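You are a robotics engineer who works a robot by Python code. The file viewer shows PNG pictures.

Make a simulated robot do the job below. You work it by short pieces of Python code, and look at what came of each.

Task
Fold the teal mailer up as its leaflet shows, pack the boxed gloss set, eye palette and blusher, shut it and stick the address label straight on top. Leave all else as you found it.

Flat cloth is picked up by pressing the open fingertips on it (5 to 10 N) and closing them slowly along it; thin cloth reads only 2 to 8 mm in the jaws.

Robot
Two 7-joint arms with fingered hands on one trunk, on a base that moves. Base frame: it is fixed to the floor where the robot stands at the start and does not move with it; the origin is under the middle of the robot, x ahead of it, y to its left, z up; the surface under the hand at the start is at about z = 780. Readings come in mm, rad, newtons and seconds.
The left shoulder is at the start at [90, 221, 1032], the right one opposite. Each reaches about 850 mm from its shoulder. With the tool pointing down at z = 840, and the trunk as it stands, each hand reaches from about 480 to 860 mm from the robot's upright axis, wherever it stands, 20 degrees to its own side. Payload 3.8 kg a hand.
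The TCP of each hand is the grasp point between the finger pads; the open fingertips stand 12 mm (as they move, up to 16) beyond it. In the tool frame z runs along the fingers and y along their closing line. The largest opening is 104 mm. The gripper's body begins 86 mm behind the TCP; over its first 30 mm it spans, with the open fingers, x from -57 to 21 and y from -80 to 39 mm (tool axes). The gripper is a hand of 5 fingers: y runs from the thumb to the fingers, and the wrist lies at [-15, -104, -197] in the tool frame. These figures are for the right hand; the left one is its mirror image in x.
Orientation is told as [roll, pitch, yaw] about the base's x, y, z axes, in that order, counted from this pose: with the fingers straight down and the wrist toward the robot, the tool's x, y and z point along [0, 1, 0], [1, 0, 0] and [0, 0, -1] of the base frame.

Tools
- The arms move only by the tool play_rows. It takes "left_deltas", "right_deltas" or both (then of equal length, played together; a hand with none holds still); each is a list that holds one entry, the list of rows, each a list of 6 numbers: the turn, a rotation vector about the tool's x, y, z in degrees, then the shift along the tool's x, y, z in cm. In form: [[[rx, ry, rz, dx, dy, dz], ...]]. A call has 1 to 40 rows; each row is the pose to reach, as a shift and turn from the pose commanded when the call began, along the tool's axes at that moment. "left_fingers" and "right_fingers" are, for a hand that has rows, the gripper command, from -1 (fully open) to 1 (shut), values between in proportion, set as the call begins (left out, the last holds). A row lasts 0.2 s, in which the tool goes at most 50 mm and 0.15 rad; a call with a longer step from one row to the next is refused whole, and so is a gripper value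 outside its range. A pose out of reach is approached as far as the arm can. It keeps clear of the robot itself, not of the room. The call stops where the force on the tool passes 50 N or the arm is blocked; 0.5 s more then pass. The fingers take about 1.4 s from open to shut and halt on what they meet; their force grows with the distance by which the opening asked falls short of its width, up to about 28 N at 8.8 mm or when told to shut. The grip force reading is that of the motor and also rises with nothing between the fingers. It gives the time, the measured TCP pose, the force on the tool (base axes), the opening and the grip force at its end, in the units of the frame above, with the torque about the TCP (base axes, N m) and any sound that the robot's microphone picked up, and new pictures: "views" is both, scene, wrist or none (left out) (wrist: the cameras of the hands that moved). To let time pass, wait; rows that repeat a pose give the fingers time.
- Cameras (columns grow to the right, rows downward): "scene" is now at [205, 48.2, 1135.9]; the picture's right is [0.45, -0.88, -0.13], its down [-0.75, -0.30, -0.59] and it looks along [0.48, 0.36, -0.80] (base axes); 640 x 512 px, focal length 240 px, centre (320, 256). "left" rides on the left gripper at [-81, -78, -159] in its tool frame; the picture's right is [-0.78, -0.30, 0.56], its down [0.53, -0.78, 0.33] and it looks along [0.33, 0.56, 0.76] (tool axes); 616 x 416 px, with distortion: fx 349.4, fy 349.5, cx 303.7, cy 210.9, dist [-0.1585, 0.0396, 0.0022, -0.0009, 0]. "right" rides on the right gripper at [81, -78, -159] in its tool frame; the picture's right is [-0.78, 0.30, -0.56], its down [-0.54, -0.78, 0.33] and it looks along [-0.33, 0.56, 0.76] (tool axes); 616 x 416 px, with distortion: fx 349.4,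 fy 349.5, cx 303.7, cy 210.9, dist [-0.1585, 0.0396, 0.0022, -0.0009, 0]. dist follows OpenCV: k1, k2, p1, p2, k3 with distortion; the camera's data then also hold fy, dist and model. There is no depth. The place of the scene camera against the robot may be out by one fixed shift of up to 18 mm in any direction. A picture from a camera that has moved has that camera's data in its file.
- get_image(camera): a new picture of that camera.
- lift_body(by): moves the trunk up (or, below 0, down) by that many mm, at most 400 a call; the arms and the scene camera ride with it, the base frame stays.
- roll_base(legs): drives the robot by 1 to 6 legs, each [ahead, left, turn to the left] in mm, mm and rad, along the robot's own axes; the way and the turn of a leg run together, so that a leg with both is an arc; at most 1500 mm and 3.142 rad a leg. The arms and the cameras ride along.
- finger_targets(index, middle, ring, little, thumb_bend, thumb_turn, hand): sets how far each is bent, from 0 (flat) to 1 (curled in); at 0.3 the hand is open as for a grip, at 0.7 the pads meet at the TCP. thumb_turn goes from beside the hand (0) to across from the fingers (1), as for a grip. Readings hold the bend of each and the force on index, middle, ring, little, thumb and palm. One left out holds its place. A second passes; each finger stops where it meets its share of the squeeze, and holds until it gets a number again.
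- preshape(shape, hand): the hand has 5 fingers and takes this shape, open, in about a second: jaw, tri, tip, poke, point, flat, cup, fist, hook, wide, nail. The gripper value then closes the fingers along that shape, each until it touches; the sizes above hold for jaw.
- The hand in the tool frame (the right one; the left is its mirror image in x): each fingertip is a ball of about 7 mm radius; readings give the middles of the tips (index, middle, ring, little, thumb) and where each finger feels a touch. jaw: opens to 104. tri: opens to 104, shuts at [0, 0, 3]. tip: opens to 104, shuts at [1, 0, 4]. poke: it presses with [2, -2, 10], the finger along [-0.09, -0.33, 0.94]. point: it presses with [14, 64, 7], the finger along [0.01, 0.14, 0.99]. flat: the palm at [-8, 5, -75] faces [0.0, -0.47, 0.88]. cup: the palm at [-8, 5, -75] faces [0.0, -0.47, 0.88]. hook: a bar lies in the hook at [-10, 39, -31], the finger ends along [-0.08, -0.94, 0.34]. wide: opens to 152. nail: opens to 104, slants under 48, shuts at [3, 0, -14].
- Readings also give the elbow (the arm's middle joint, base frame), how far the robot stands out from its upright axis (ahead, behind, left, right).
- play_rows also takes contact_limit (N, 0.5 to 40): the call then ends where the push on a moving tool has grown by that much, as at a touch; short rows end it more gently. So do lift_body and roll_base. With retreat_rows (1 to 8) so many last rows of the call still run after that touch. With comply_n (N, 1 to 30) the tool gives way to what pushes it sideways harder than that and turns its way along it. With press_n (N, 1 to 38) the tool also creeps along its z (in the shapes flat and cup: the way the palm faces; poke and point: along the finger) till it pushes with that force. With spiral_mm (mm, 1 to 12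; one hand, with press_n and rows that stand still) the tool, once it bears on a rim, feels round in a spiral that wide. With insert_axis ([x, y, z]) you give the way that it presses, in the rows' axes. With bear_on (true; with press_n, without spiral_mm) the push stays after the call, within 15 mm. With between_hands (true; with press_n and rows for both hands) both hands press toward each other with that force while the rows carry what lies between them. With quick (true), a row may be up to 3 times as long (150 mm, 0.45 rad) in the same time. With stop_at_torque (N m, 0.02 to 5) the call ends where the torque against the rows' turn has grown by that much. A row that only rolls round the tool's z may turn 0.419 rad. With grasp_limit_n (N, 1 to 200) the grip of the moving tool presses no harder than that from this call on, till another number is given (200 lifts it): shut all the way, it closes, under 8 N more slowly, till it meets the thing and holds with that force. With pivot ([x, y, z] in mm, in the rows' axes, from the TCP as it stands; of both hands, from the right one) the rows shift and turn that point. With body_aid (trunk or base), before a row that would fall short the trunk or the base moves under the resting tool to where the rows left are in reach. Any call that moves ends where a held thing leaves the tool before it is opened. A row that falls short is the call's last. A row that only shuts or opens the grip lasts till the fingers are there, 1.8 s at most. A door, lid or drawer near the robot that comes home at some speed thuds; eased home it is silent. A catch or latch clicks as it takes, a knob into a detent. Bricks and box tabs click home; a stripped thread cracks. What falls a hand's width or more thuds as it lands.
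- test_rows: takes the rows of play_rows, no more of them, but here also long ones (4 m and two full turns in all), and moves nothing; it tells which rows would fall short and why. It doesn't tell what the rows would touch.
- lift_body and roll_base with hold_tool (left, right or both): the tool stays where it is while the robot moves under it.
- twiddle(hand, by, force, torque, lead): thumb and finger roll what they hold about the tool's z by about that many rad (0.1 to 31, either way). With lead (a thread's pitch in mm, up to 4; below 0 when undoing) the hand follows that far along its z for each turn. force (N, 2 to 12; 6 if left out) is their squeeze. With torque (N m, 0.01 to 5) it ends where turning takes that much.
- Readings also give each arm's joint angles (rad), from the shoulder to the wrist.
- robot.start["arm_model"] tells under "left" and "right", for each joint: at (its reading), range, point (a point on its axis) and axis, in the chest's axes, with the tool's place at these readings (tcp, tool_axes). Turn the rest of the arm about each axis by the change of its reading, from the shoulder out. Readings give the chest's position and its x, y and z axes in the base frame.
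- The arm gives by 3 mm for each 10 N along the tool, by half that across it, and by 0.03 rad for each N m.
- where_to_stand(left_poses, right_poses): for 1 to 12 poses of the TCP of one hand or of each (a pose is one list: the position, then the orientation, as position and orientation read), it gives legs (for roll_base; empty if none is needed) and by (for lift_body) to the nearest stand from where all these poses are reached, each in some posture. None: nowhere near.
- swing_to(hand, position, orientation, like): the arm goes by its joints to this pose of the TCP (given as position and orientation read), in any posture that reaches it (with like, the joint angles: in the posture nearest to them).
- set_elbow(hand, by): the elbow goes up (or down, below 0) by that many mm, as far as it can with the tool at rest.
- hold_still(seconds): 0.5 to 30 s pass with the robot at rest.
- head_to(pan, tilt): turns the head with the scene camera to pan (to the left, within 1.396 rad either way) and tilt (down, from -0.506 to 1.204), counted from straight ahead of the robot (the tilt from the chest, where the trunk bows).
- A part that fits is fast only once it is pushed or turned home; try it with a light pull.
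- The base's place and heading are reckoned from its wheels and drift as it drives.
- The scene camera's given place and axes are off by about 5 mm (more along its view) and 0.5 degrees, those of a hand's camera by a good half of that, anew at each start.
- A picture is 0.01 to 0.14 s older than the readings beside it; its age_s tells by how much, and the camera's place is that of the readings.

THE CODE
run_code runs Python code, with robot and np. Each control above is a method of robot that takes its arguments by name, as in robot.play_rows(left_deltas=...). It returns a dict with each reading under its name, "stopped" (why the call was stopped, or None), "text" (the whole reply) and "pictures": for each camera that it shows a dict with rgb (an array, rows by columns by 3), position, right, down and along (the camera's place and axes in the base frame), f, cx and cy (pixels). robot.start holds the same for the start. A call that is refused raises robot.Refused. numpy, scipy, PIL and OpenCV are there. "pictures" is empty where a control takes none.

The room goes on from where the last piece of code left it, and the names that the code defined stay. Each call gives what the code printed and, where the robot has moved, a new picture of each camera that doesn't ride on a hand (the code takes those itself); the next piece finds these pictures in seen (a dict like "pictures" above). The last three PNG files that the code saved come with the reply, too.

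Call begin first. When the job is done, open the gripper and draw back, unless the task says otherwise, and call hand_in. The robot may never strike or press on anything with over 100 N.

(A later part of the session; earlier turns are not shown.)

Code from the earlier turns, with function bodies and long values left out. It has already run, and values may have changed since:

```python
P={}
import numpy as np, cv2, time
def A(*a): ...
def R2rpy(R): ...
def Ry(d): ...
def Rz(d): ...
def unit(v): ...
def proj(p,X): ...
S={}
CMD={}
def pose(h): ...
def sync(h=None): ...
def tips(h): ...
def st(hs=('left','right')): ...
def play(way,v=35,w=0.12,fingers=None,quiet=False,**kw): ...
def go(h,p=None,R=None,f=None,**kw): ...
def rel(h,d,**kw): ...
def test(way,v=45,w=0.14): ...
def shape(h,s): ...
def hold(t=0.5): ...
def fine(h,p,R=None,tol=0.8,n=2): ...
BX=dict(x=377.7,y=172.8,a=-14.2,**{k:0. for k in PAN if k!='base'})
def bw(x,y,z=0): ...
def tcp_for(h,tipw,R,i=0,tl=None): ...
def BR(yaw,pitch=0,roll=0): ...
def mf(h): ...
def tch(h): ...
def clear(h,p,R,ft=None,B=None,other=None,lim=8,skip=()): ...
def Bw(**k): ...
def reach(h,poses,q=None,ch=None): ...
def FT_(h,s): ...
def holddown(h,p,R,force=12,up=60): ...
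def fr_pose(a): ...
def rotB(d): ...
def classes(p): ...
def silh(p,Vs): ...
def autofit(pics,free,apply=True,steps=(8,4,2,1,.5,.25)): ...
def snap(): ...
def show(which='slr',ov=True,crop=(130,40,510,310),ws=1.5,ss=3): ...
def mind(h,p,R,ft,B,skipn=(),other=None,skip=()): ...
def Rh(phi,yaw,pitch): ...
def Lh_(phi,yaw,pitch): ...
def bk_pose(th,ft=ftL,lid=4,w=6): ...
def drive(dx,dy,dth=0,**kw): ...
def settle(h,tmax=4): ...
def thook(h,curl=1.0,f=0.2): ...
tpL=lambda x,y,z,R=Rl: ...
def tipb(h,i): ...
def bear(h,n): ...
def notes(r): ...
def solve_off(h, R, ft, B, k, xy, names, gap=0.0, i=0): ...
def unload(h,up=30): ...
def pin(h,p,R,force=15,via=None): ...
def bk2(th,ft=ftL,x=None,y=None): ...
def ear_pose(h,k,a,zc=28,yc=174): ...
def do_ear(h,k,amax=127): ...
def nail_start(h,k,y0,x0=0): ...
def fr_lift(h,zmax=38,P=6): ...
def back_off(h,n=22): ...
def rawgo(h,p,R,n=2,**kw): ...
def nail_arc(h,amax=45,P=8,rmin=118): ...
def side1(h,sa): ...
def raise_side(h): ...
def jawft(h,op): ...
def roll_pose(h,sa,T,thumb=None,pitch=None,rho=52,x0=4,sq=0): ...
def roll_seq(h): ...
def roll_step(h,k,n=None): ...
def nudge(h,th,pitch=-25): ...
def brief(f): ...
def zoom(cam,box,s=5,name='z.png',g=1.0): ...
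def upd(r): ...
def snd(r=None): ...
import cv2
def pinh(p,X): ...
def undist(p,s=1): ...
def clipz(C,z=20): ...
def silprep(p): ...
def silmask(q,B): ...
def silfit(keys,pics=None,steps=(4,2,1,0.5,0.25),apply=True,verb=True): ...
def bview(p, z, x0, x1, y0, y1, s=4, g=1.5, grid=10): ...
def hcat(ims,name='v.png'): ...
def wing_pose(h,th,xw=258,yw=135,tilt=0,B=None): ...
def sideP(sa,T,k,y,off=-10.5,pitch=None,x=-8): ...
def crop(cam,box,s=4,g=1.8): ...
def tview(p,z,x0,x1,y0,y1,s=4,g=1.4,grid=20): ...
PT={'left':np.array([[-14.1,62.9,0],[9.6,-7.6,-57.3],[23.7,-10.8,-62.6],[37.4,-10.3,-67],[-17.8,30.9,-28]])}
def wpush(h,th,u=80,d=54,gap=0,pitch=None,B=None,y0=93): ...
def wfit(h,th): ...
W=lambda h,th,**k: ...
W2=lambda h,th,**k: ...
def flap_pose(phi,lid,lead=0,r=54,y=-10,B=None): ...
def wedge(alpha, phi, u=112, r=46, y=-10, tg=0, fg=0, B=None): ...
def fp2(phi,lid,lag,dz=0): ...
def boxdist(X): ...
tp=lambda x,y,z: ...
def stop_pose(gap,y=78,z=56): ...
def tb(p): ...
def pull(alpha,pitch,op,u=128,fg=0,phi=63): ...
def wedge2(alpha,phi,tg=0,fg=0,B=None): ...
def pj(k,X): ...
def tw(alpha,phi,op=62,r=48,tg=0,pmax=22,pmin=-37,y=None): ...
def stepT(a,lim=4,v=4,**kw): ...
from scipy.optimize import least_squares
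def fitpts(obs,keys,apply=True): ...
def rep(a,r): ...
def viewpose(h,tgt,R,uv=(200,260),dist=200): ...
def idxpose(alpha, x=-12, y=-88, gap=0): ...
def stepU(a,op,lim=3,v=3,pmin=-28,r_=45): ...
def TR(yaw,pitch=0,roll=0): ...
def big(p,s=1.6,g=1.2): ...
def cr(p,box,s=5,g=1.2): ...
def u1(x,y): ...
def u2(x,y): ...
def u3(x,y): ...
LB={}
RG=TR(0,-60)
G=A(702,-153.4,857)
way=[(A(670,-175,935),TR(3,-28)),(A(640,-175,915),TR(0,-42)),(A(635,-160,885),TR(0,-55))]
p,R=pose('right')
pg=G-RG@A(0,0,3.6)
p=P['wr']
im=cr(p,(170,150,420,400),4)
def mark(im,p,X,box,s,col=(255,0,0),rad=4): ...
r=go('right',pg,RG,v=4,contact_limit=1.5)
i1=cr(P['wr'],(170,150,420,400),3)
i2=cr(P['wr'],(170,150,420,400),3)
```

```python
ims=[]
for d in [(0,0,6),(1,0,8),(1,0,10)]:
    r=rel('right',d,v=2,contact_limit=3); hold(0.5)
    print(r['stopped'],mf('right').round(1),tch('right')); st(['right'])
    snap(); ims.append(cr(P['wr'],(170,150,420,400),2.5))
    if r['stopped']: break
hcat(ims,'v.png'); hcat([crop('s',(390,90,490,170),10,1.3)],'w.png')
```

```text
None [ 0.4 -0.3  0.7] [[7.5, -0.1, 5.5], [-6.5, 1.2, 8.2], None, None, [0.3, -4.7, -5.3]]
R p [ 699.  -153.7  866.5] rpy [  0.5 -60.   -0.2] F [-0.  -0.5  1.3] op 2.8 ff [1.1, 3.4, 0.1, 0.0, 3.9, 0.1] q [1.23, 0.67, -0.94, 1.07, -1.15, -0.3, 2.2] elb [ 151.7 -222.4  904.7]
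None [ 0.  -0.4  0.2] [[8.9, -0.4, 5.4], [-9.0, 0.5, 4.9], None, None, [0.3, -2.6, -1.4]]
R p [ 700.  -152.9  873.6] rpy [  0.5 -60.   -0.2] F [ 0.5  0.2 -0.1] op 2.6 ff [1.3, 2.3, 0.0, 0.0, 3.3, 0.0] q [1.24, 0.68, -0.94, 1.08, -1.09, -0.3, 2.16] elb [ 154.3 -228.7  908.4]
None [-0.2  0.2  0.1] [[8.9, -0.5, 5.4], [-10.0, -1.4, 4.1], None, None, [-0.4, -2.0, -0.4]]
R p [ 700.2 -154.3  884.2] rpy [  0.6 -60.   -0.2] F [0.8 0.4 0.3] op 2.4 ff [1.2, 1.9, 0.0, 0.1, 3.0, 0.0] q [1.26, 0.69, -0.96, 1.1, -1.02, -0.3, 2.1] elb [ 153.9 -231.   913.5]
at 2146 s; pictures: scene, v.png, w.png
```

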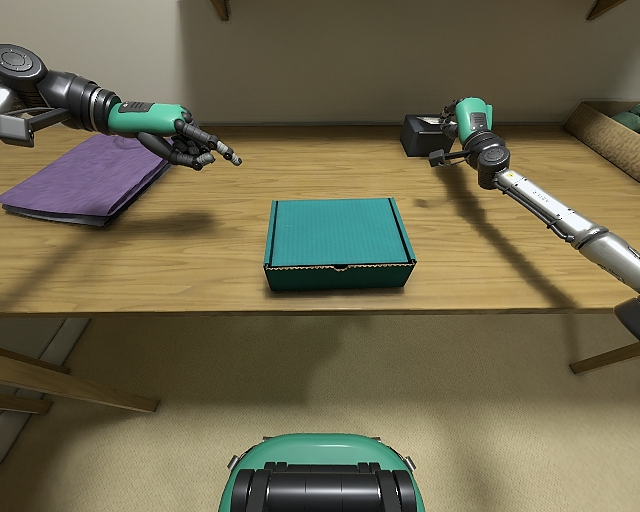

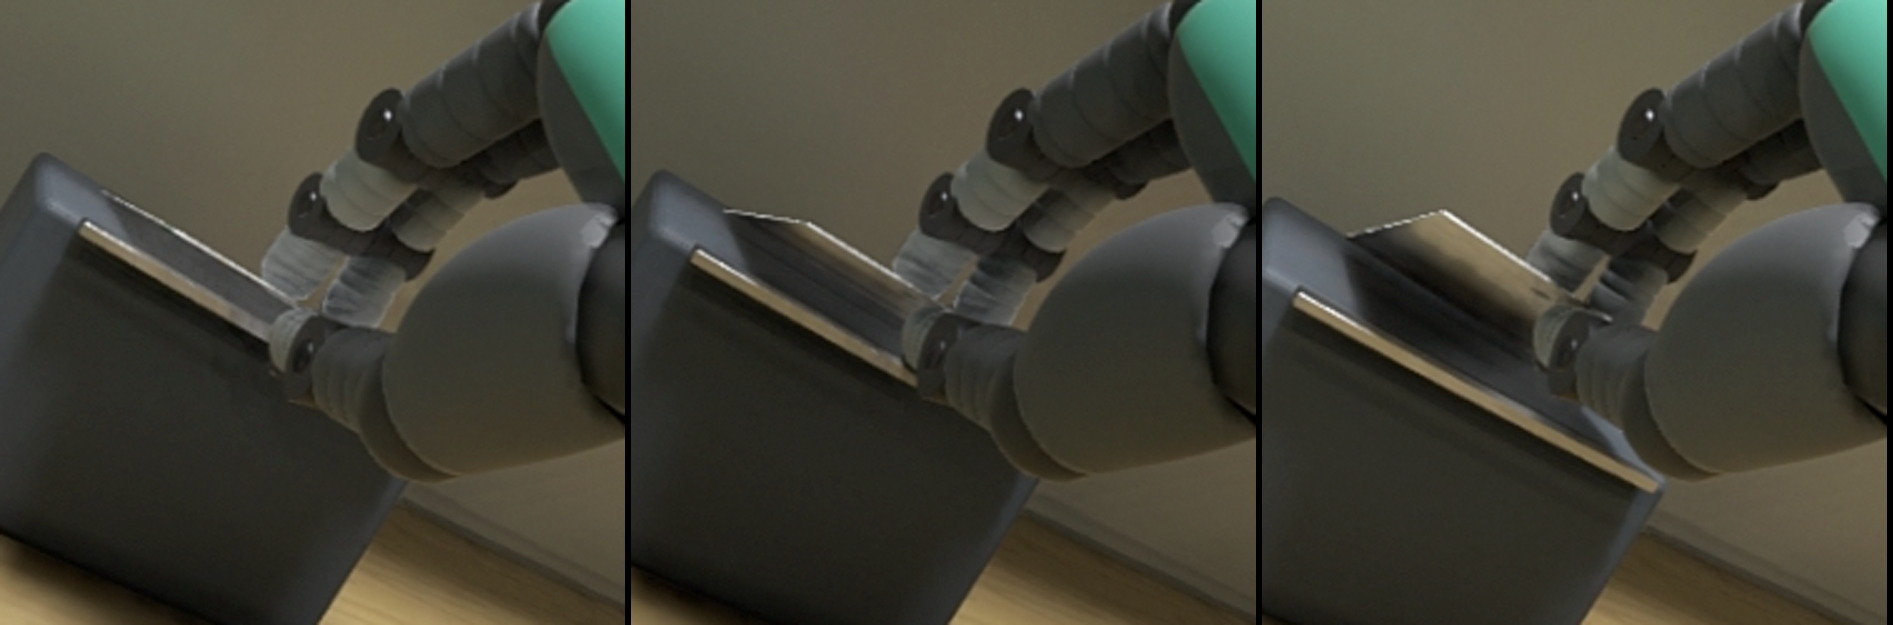

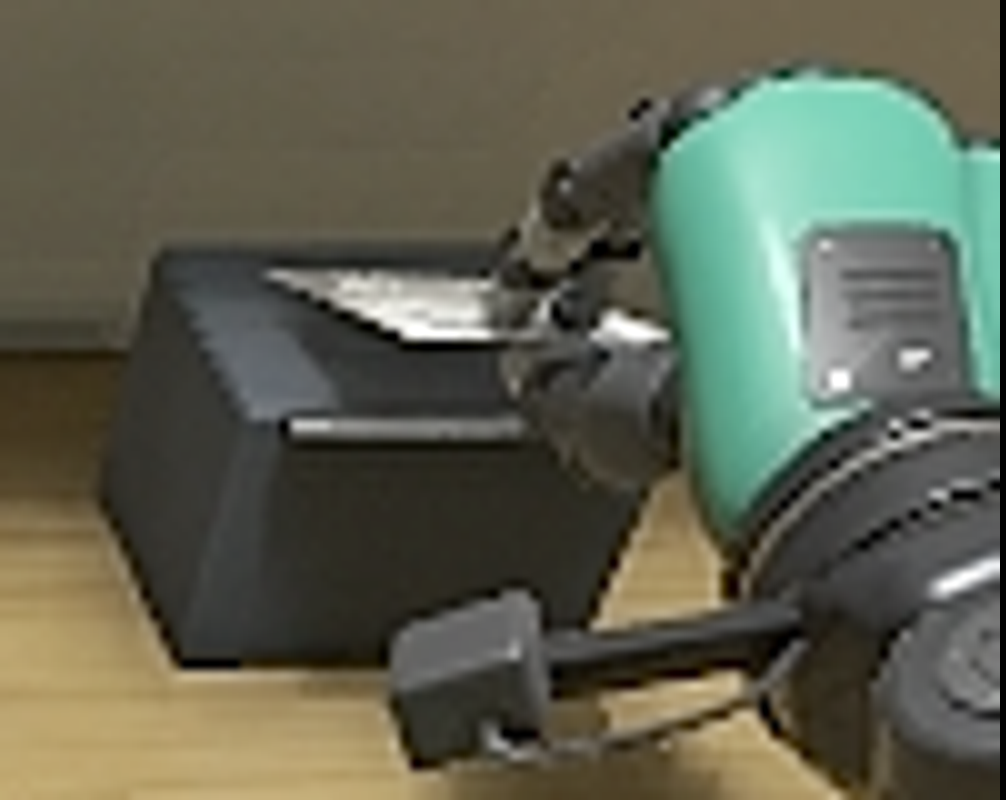

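```python
go('right',CMD['right'][0],RG,f=1,grasp_limit_n=10); settle('right'); st(['right'])
ims=[]
for d in [(3,0,14),(3,0,16),(0,0,22)]:
    r=rel('right',d,v=3,contact_limit=2.5); hold(0.5)
    print(r['stopped'],mf('right').round(1),tch('right')); st(['right'])
    snap(); ims.append(cr(P['wr'],(170,150,420,400),2.5))
    if r['stopped']: break
hcat(ims,'v.png'); hcat([crop('s',(390,70,490,170),8,1.3)],'w.png')
```

```text
R p [ 700.2 -154.3  884.2] rpy [  0.5 -60.   -0.2] F [-0.6 -1.  -0.3] op 1.6 ff [3.4, 4.0, 0.0, 0.0, 7.2, 0.0] q [1.26, 0.69, -0.96, 1.1, -1.02, -0.3, 2.1] elb [ 153.9 -231.   913.5]
None [ 0.1 -0.2 -0.2] [[7.7, 0.6, 4.1], [-8.6, -0.4, 3.1], None, None, [-0.1, -0.9, 1.0]]
R p [ 703.6 -153.6  897.7] rpy [  0.6 -60.   -0.2] F [-0.4  0.2  0.6] op 2.1 ff [3.2, 3.9, 0.0, 0.0, 7.0, 0.0] q [1.32, 0.71, -1.02, 1.1, -0.94, -0.3, 2.07] elb [ 160.2 -230.7  925. ]
None [-0.3  0.  -0.4] [[7.6, 0.2, 3.0], [-9.3, -1.2, 2.1], None, None, [-0.2, -1.0, 2.1]]
R p [ 706.4 -153.2  914. ] rpy [  0.7 -60.   -0.3] F [-0.2  0.3  0. ] op 2.1 ff [3.2, 3.6, 0.0, 0.0, 7.1, 0.0] q [1.36, 0.72, -1.04, 1.1, -0.85, -0.3, 2.0] elb [ 158.3 -234.1  935.5]
None [ 0.  -0.   0.1] [[8.4, 0.1, 2.8], [-9.1, -1.2, 2.0], None, None, [-1.6, -1.1, 2.3]]
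R p [ 706.3 -153.   934.4] rpy [  0.7 -60.   -0.3] F [0.4 0.8 0.7] op 1.8 ff [3.1, 3.6, 0.1, 0.0, 6.7, 0.0] q [1.41, 0.74, -1.09, 1.13, -0.72, -0.31, 1.91] elb [ 161.9 -238.9  946.4]
at 2156 s; pictures: scene, v.png, w.png
```

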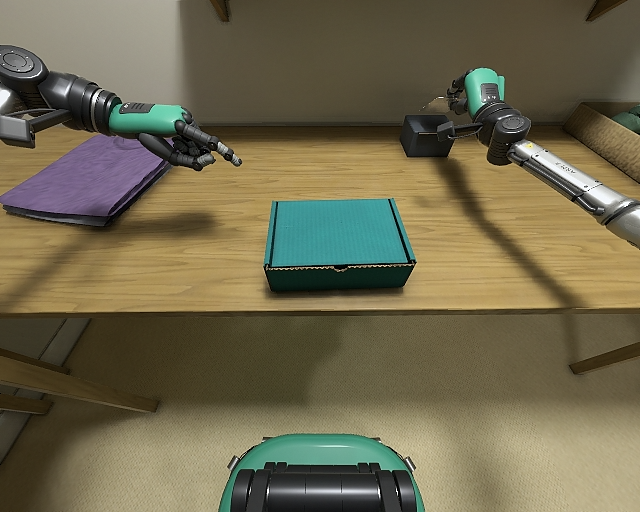

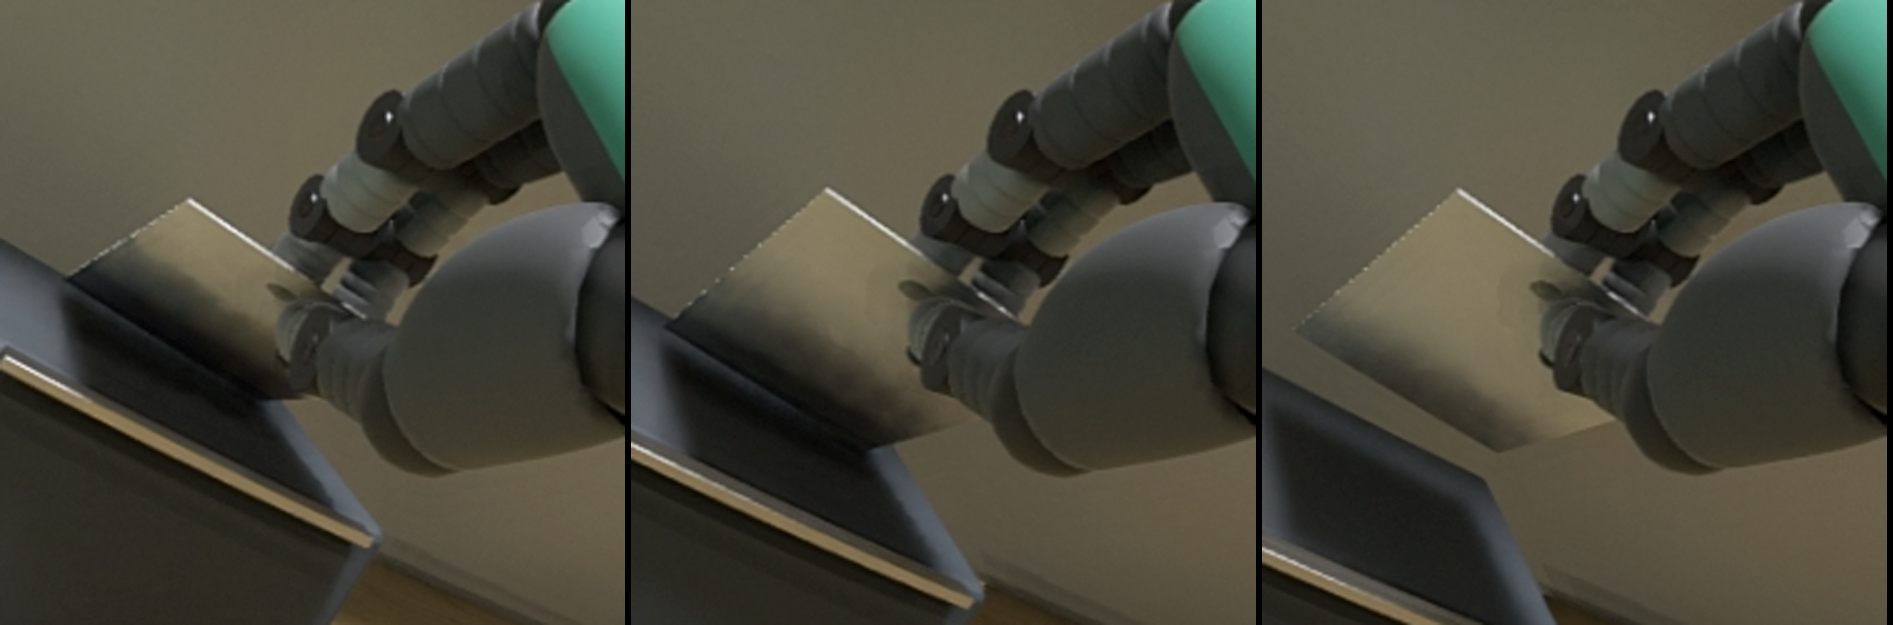

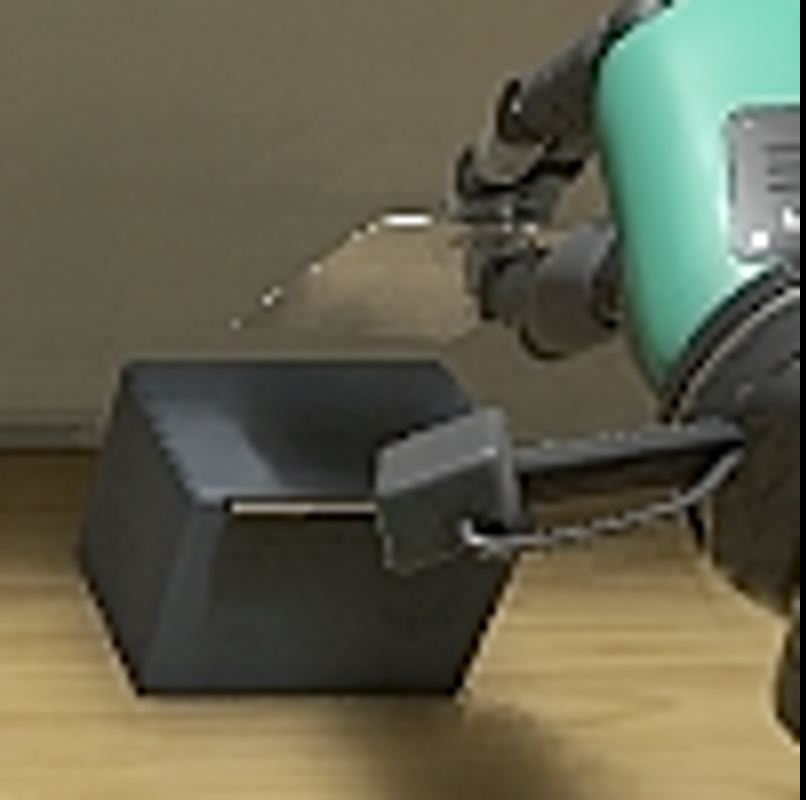

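```python
r=play({'right':[(A(660,-150,960),RG),(A(590,-130,960),RG)]},v=12); st(['right'])
snap(); hcat([cr(P['wr'],(160,190,360,370),6)],'v.png')
AX=A(-142,164,0)
def shifted(poses,dx,dy,dth):
    Rr=Rz(-dth); return [(AX+Rr@(np.array(p)-AX-A(dx,dy,0)),Rr@R) for p,R in poses]
RP=[(bw(-43,-19,150),BR(0,-64)),(bw(-43,-19,100),BR(0,-70)),(bw(-110,-19,105),BR(0,-70))]
def lpose(x,y,z,yaw=-60,pt=-15):
    R=BR(yaw,pt); return tcp_for('left',bw(x,y,z),R,tl=PT['left'][0]),R
LP=[lpose(45,-19,130),lpose(45,-19,85),lpose(-45,-19,85)]
qR=[1.41,0.74,-1.09,1.13,-0.72,-0.31,1.91]
for dx,dy,dth in [(-120,0,-16),(-170,0,-16),(-170,60,-16),(-170,120,-16),(-220,60,-16),(-170,120,-30),(-120,150,-30),(-170,0,0)]:
    print(dx,dy,dth,reach('right',shifted(RP,dx,dy,dth)),reach('left',shifted(LP,dx,dy,dth)))
print(S.keys() if isinstance(S,dict) else '')
```

```text
!! right off by 3.4 mm 0.007 rad
R p [ 592.2 -130.   962.6] rpy [  0.6 -60.2  -0.2] F [-0.5 -0.3  0.7] op 2.2 ff [3.6, 3.9, 0.0, 0.0, 7.5, 0.1] q [1.38, 1.12, -1.19, 1.79, -0.42, -0.62, 1.75] elb [  85.6 -312.6  978.4]
-120 0 -16 ('0.51 0.63 0.40', [0.78, 0.38, -1.27, 2.11, -1.15, -1.05, 1.42]) ('0.69 0.69 0.33', [1.36, 1.34, -1.11, 2.19, 1.36, -0.71, 0.14])
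-170 0 -16 ('0.67 0.64 0.56', [0.89, 0.32, -1.25, 1.95, -1.09, -1.01, 1.48]) ('0.93 0.93 0.52', [1.36, 1.23, -1.07, 1.99, 1.45, -0.76, -0.01])
-170 60 -16 ('0.61 0.73 0.47', [0.86, 0.5, -1.17, 2.04, -1.06, -0.93, 1.55]) ('0.97 0.97 0.57', [1.45, 1.05, -1.15, 1.95, 1.28, -0.8, 0.16])
-170 120 -16 ('0.56 0.68 0.42', [0.82, 0.66, -1.08, 2.09, -1.05, -0.83, 1.65]) ('1.05 1.05 0.65', [1.51, 0.87, -1.22, 1.87, 1.15, -0.83, 0.29])
-220 60 -16 ('0.75 0.69 0.65', [0.94, 0.41, -1.15, 1.86, -1.04, -0.85, 1.6]) ('1.11 1.13 0.78', [1.43, 0.94, -1.1, 1.73, 1.36, -0.82, -0.02])
-170 120 -30 ('0.66 0.61 0.64', [0.91, 0.35, -1.17, 1.88, -1.07, -0.66, 1.61]) ('0.80 0.80 0.43', [1.4, 1.31, -1.14, 2.08, 1.17, -0.75, 0.39])
-120 150 -30 ('0.59 0.71 0.44', [0.81, 0.53, -1.12, 2.07, -1.07, -0.65, 1.62]) ('0.63 0.62 0.30', [1.42, 1.26, -1.17, 2.22, 0.98, -0.84, 0.62])
-170 0 0 ('0.43 0.55 0.33', [0.74, 0.62, -1.09, 2.18, -1.11, -1.16, 1.48]) ('0.91 0.89 0.79', [1.45, 0.71, -1.12, 1.73, 1.39, -0.88, -0.11])
dict_keys(['stopped', 'clock', 'left_position', 'left_orientation', 'left_wrist_force', 'left_mean force', 'left_ft_torque', 'left_opening', 'left_gripper_force', 'left_shape', 'left_bend', 'left_finger forces', 'left_fingertips', 'left_joint angles', 'left_elbow', 'right_position', 'right_orientation', 'right_wrist_force', 'right_mean force', 'right_ft_torque', 'right_opening', 'right_gripper_force', 'right_shape', 'right_bend', 'right_finger forces', 'right_fingertips', 'right_joint angles', 'right_elbow', 'trunk travel left (down, up)', 'robot x, y, heading', 'stands out', 'chest position', 'chest axes', 'head pan, tilt', 'text', "right joints allow a turn about the tool's z of", 'right hand out of reach, approached as far as the arm can', 'last', 'right_touch', 'stopped in row 10 (right hand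)', 'stopped in row 8 (right hand)', "left joints allow a turn about the tool's z of", 'left_touch', 'stopped in row 9 (left hand)', 'stopped in row 9 (right hand)', 'stopped in row 8 (left hand)', 'stopped in row 10 (left hand)', 'stopped in row 11 (left hand)', 'right_still pressing with', 'left hand out of reach, approached as far as the arm can', 'left_still pressing with', 'stopped in row 7 (right hand)', 'stopped in row 6 (right hand)', 'stopped in row 15 (left hand)', 'stopped in row 13 (right hand)', 'stopped in row 6 (left hand)', 'stopped in row 15 (right hand)', 'heard', 'stopped in row 3 (right hand)', 'stopped in row 4 (right hand)', 'stopped in row 2 (right hand)'])
at 2158 s; pictures: scene, v.png
```

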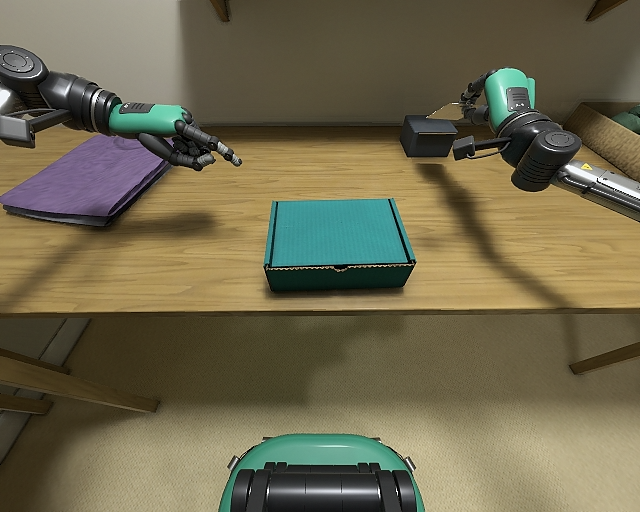

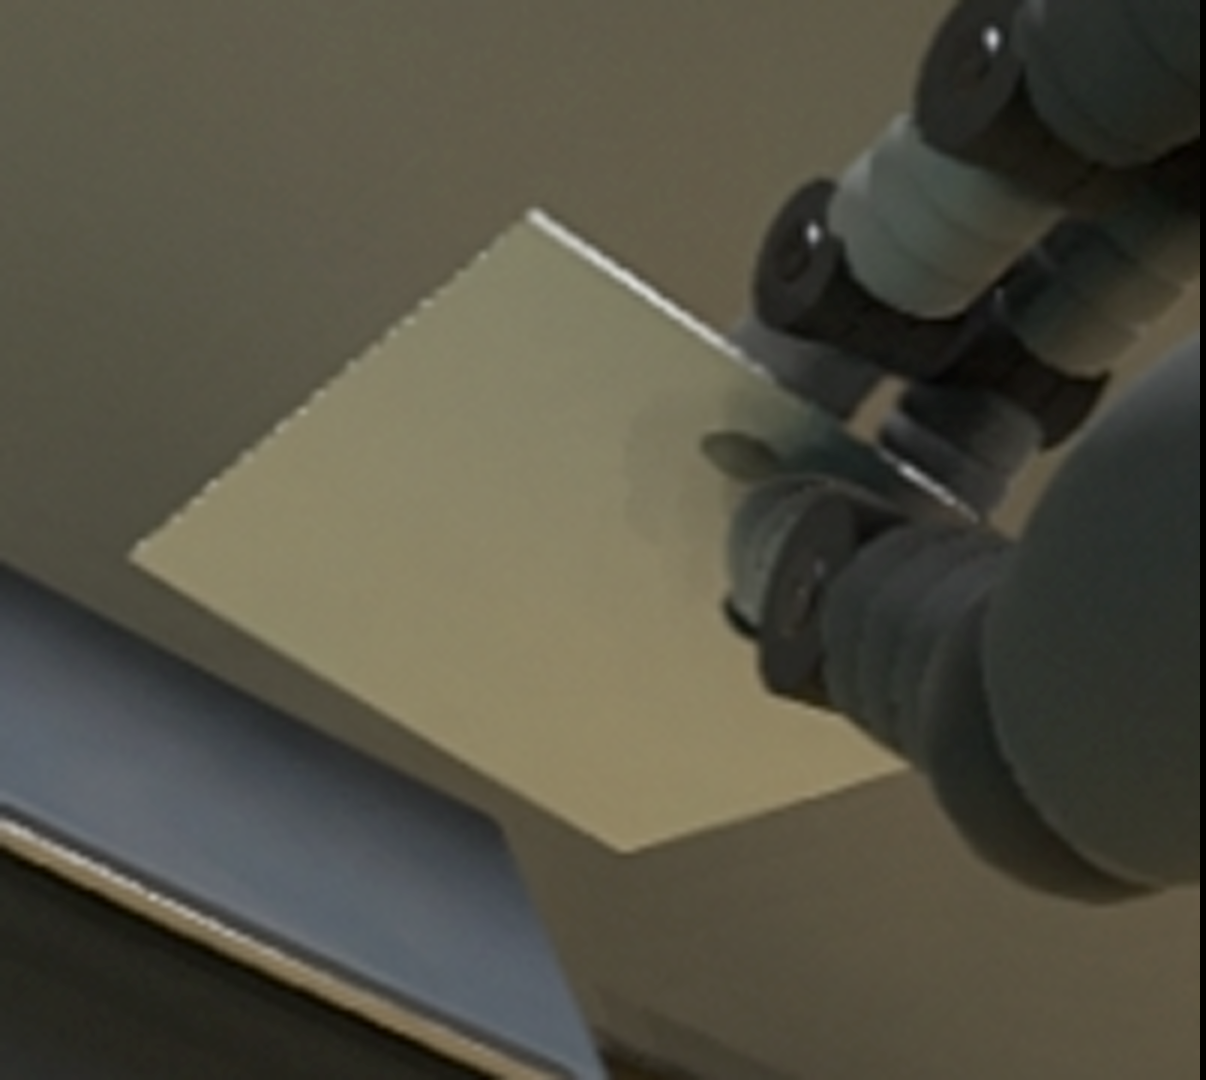

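```python
from scipy.spatial.transform import Rotation as Rot
LW,LL=76.9,115.8
def uz(x,y,box=(160,190),s=6): return np.array((box[0]+x/s-0.5+0.5/s,box[1]+y/s-0.5+0.5/s))
def labpts(o,Rl):  # label frame: origin centre of near edge, x along length(far), y left, z up
    return {k:o+Rl@A(*v) for k,v in dict(NL=(0,LW/2,0),NR=(0,-LW/2,0),FL=(LL,LW/2,0),FR=(LL,-LW/2,0)).items()}
Rl0=np.array([[0,1,0],[0,0,1],[1,0,0]],float)  # columns: label x=tool z, label y=tool x, label z=tool y
def fitlab(pic_,pR,corn,edges,extra=()):
    p,R=pR
    def res(v):
        o=v[:3]; Rl=Rl0@Rot.from_rotvec(v[3:]).as_matrix(); L=labpts(p+R@o,R@Rl)
        r=[np.array(proj(pic_,L[k])).ravel()-uv for k,uv in corn.items()]
        for (a,b),uv in edges:
            Q=np.array([np.array(proj(pic_,L[a]*(1-t)+L[b]*t)).ravel() for t in np.linspace(0,1,60)])
            i=min(np.argmin(np.linalg.norm(Q-uv,axis=1)),58); d=unit(Q[i+1]-Q[i]); e=uv-Q[i]; r.append([d[0]*e[1]-d[1]*e[0]])
        for pc,k,uv in extra: r.append(0.7*(np.array(proj(pc,L[k])).ravel()-uv))
        r.append([0.7*np.dot(A(0,-0.7,2.3)-o,Rl[:,2])])
        return np.concatenate(r)
    s=least_squares(res,[0,0,-10,0,0,0]); v=s.x
    print('o',v[:3].round(1),'rot(label x,y,z) deg',np.degrees(v[3:]).round(2),'res',s.fun.round(1))
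    return v[:3],Rl0@Rot.from_rotvec(v[3:]).as_matrix()
lo,lR=fitlab(P['wr'],pose('right'),dict(NL=uz(530,214),FL=uz(128,557),FR=uz(625,853)),[(('NL','NR'),uz(978,522)),(('FR','NR'),uz(910,767))])
import dis
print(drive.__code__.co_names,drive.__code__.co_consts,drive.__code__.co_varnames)
dis.dis(drive)
print(S['robot x, y, heading'],S['stands out'],S['head pan, tilt'])
```

```text
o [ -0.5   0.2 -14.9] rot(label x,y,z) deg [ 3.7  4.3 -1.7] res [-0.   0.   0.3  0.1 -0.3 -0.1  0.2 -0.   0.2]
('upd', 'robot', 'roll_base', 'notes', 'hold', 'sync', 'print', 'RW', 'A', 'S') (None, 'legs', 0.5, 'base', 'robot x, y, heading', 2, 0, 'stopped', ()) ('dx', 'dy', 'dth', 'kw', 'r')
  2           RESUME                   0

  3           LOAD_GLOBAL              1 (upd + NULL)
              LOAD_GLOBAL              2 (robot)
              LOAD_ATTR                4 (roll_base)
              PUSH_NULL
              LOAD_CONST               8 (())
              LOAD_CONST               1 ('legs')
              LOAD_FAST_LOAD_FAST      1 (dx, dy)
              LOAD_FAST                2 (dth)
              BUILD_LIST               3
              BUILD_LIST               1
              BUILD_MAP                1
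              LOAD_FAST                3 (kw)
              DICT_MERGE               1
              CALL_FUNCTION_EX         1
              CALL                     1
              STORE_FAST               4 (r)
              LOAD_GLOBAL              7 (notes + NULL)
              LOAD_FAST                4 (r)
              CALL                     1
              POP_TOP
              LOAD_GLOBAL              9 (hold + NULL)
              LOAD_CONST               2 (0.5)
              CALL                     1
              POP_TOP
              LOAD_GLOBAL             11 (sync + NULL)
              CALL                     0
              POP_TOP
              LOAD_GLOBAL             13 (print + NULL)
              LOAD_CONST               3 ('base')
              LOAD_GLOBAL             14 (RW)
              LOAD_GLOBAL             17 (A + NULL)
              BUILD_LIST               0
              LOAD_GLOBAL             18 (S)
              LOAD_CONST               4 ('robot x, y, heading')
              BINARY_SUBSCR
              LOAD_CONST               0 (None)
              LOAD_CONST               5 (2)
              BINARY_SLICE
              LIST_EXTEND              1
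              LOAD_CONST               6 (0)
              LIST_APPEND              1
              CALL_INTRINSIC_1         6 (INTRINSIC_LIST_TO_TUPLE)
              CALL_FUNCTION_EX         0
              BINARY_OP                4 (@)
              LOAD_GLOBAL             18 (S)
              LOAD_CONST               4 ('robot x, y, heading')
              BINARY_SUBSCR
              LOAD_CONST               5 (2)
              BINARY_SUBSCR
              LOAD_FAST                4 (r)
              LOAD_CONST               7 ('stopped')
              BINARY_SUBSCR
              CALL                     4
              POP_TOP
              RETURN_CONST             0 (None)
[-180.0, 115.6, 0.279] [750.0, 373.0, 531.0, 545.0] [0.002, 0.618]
at 2158 s; pictures: none, as the robot has not moved
```

```python
rel('left',(0,0,70))
ims=[]
for pan in (1.39,-1.39):
    r=robot.head_to(pan=pan,tilt=0.9); ims.append(r['pictures']['scene']['rgb'])
r=robot.head_to(pan=0,tilt=0.62); upd(r)
hcat([cv2.resize(i,None,fx=1.4,fy=1.4) for i in ims],'v.png')
```

```text
at 2166 s; pictures: scene, v.png
```

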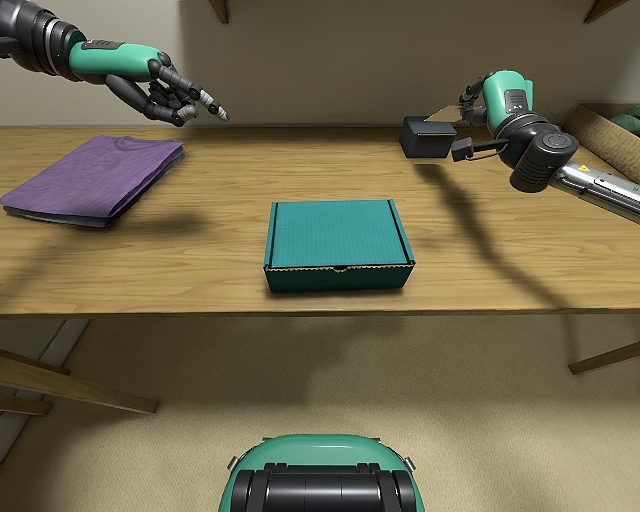

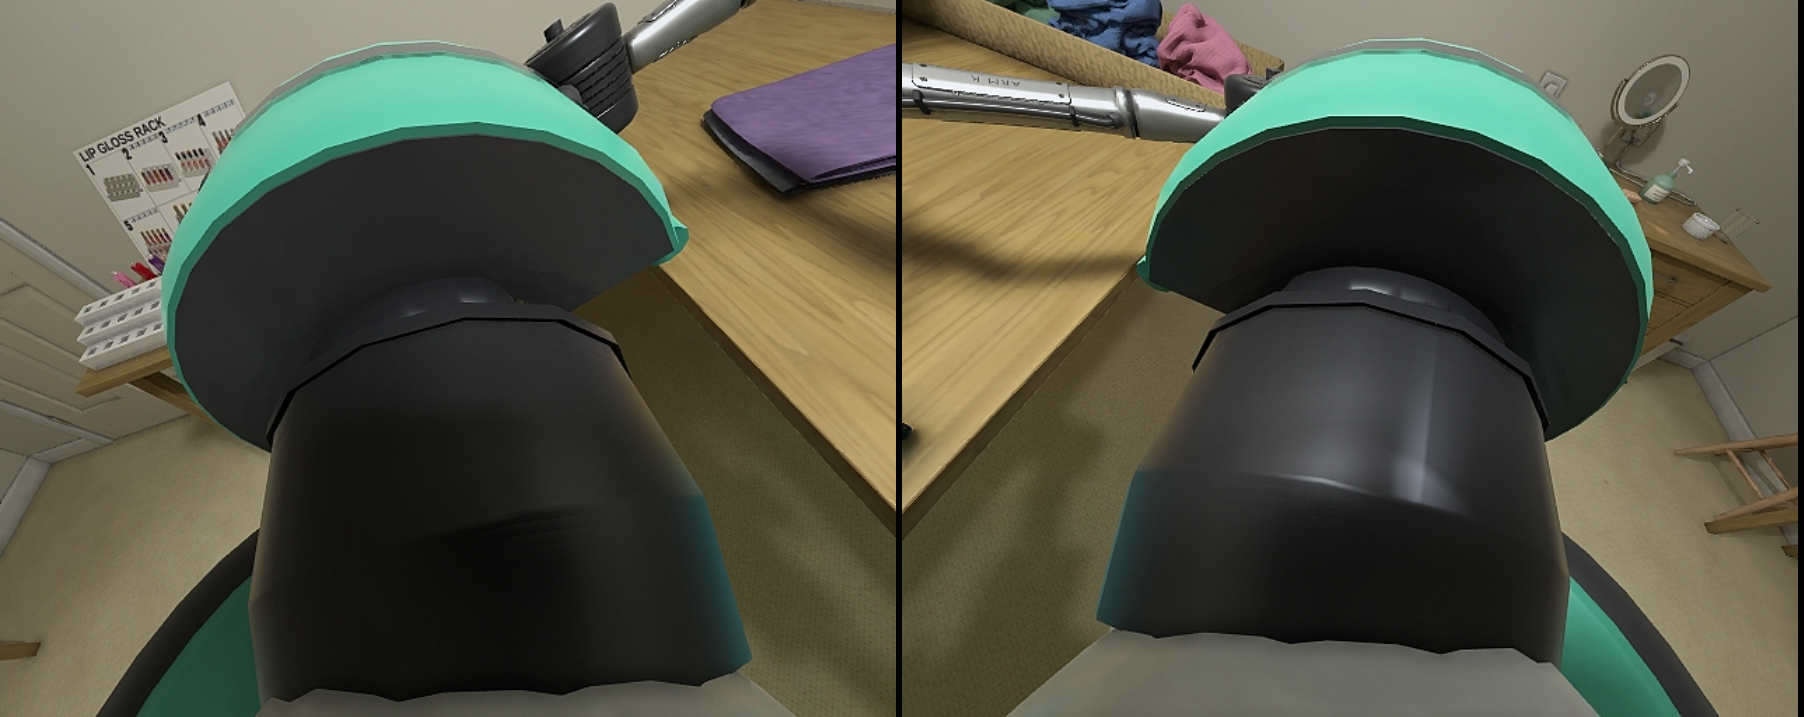

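```python
drive(-152,85,0); drive(0,0,-0.279)
st(); snap()
B=dict(BX); BX.update(lid=96,flap=86)
silfit(['x','y','a'],[P['s']]); Rb=Rz(BX['a'])
show('s',True,crop=(220,130,500,300),ss=4)
```

```text
base [-286.2  248.     0. ] 0.282 None
base [-289.7  249.9    0. ] -0.007 None
L p [317.2 275.8 981.8] rpy [ -0.1 -25.3 -99.6] F [-0.  -0.7  0.1] op 95.9 ff [0.1, 0.1, 0.1, 0.0, 0.0, 0.0] q [1.61, 1.01, -0.99, 1.42, 2.33, -1.35, -1.04] elb [  94.9  605.8 1006.4]
R p [ 333.  -236.3  961.7] rpy [  0.8 -60.  -16.5] F [-0.1  0.  -0.5] op 0.0 ff [4.0, 4.4, 0.0, 0.0, 8.5, 0.0] q [1.38, 1.12, -1.19, 1.78, -0.42, -0.62, 1.76] elb [-206.7 -268.7  975.1]
silfit {'x': 355, 'y': 133.3, 'a': 1.7} gain 136
at 2170 s; pictures: scene, s.png
```

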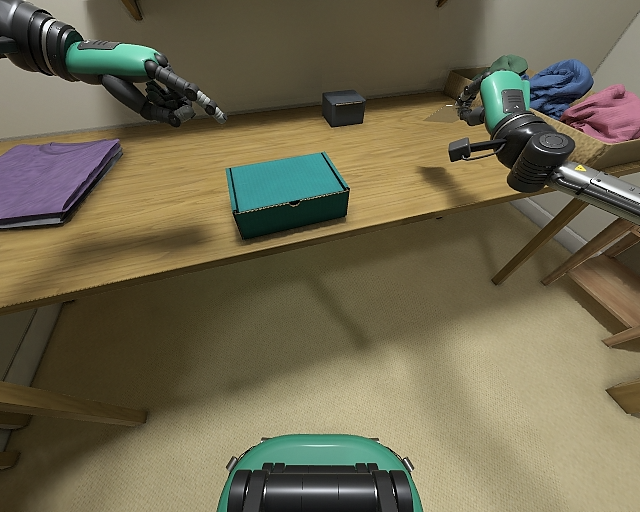

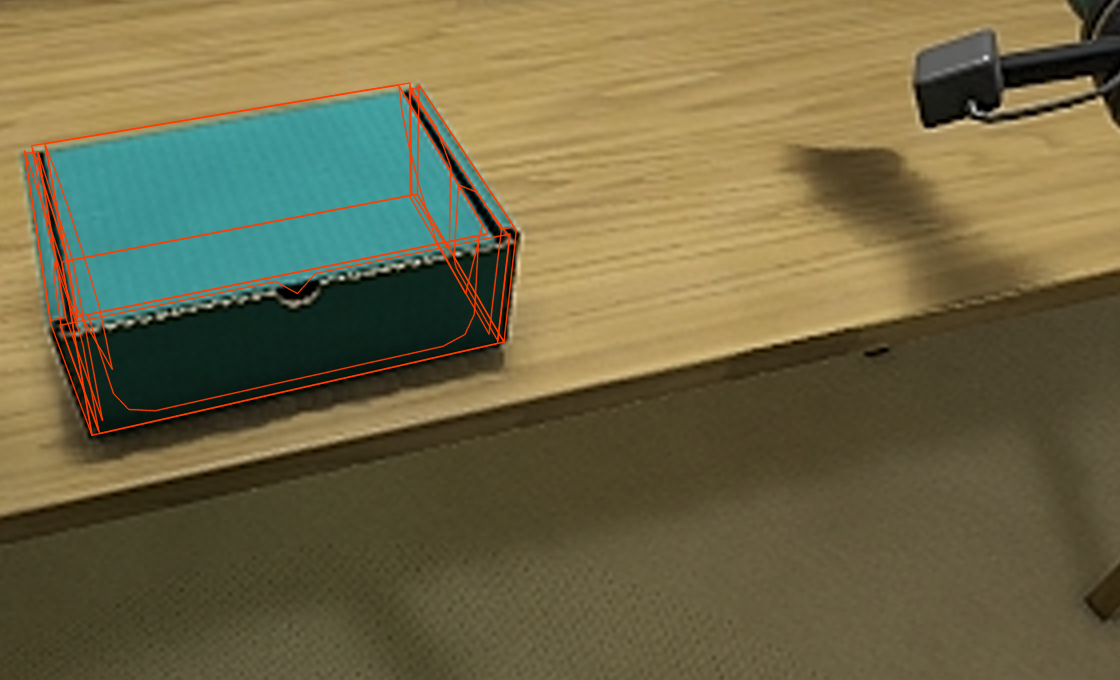

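```python
FX,FY=59.0,-19.0
def labpose(theta,zfar,fx=None,fy=None,dyaw=0):
    Rl=Rz(BX['a']+dyaw)@Ry(theta)
    far=bw(FX if fx is None else fx,FY if fy is None else fy,zfar); o=far-Rl@A(LL,0,0)
    R=Rl@lR.T; return o-R@lo,R
print(Ry(10)@A(1,0,0))
p,R=labpose(25,77+40); print(tb(p),np.degrees(R2rpy(R)).round(1))
p2,R2=labpose(25,77); print(clear('right',p2,R2,((tips('right')-pose('right')[0])@pose('right')[1]),BX,lim=30))
lp=lpose(60,40,175,yaw=-70,pt=-10)
way=[(A(330,-120,965),TR(-8,-62)),(p+A(0,-60,15),R),(p,R)]
print(test({'right':way+[(p2,R2)]})[:30],test({'left':[lp]})[:30])
go('left',*lp); play({'right':way},v=12,w=0.05); fine('right',p,R); st()
snap(); show('slr',False,crop=(200,110,480,300),ss=4)
```

```text
[ 1.   0.  -0.2]
[-32.1 -18.1 160.5] [ -7.7 -69.1  11.9]
th1/front:21 th2/front:24 th1/lid:27 th1/flap:28 th2/lid:29 th2/flap:30
every row is in reach
right fi every row is in reach
left fin
L p [403.6 237.  947. ] rpy [  0.1 -10.  -68.4] F [-0.3 -0.2  0.7] op 95.9 ff [0.0, 0.0, 0.0, 0.1, 0.0, 0.0] q [1.8, 0.87, -1.23, 1.37, 1.81, -1.11, -0.46] elb [ 120.5  570.2 1033.8]
R p [322.4 112.5 945.3] rpy [ -7.9 -69.   12. ] F [ 0.7  0.7 -0.2] op 0.0 ff [4.1, 4.5, 0.0, 0.0, 8.6, 0.0] q [1.28, 0.58, -1.33, 1.96, -0.75, -0.91, 1.62] elb [ -91.4 -183.6  899. ]
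at 2180 s; pictures: scene, s.png, w.png
```

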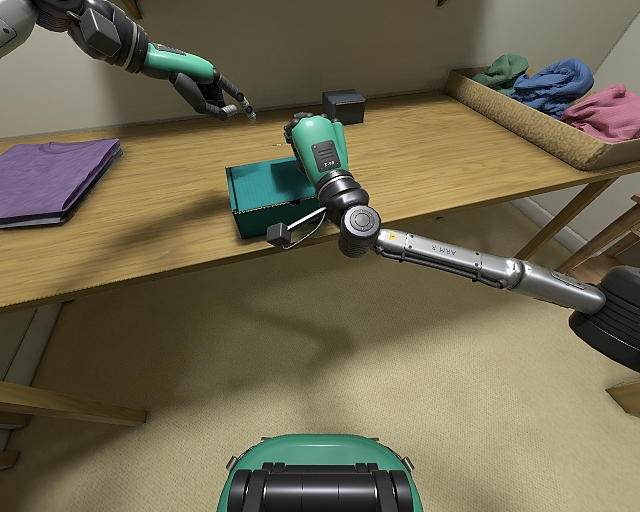

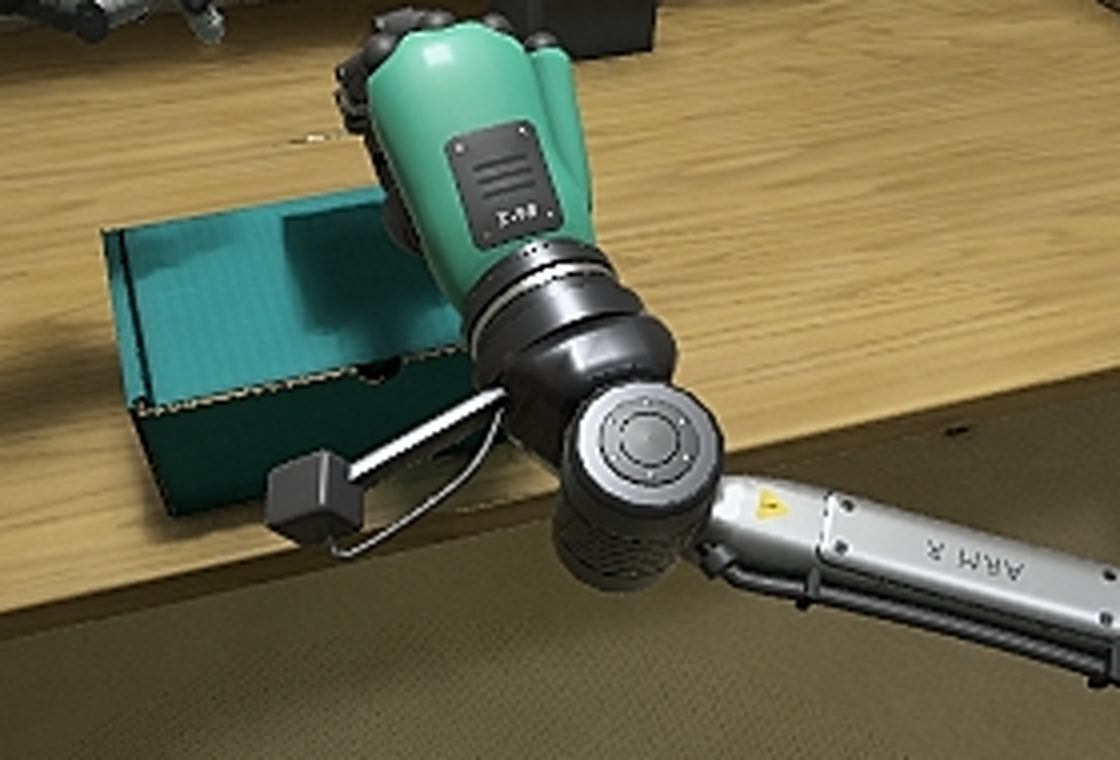

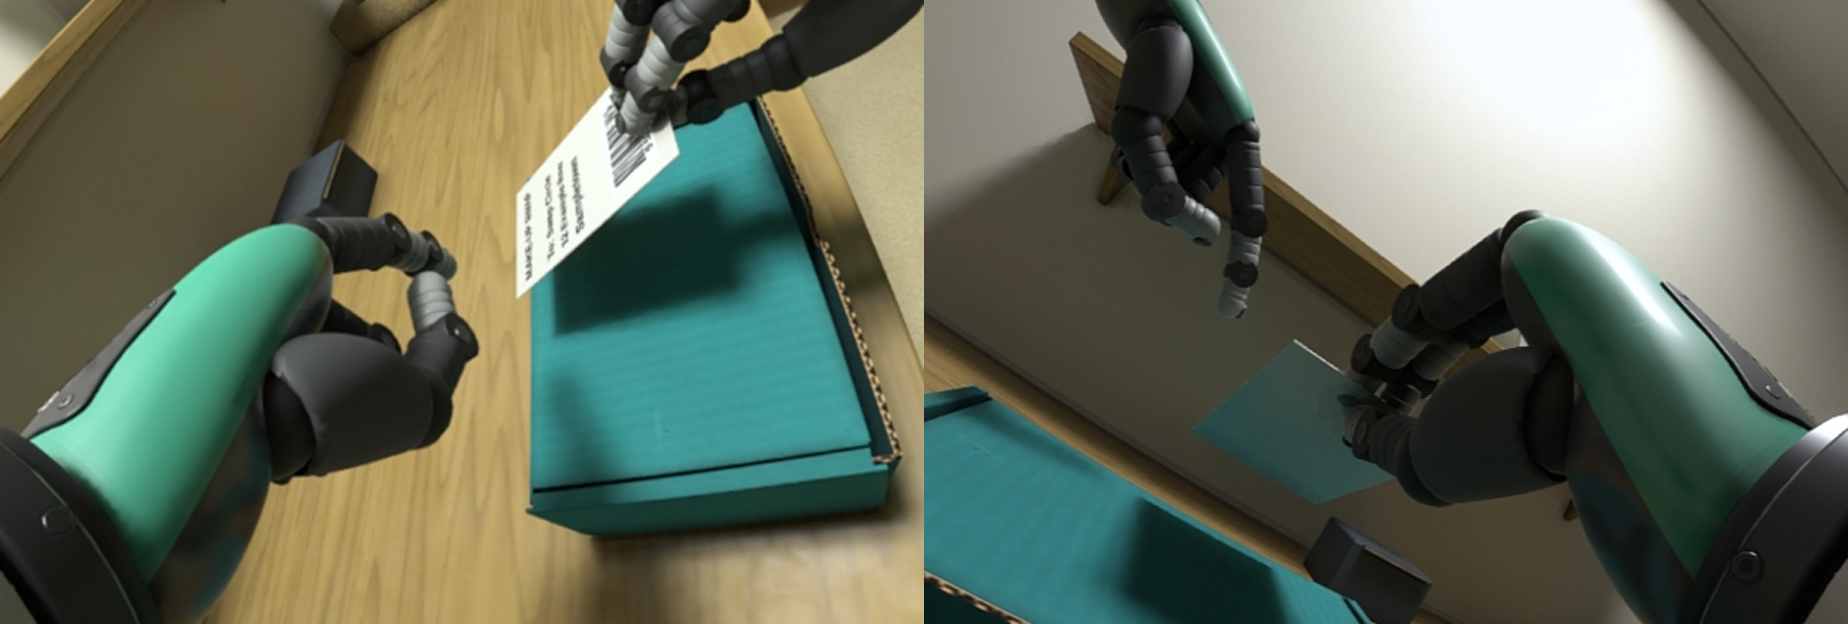

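```python
p,R=labpose(24,77+13); go('right',p,R,v=6); fine('right',p,R)
lp=lpose(75,35,160,yaw=-75,pt=0); go('left',*lp,v=15)
snap(); st()
hcat([cr(P['wl'],(300,0,616,416),3.2)],'v.png'); hcat([cr(P['wr'],(160,190,360,370),6,1.6)],'w.png')
```

```text
L p [425.3 235.6 943.9] rpy [  0.1  -0.1 -73.3] F [ 0.2 -0.4  0.2] op 95.9 ff [0.0, 0.1, 0.0, 0.0, 0.0, 0.0] q [1.88, 0.66, -1.27, 1.04, 1.8, -1.32, -0.61] elb [ 142.5  512.4 1052.1]
R p [323.5 115.9 916.7] rpy [ -7.9 -70.   12.1] F [-0.1  0.  -0.3] op 0.0 ff [4.1, 4.5, 0.1, 0.0, 8.5, 0.1] q [1.23, 0.57, -1.35, 1.91, -0.88, -0.91, 1.71] elb [ -99.1 -178.9  890.1]
at 2183 s; pictures: scene, v.png, w.png
```

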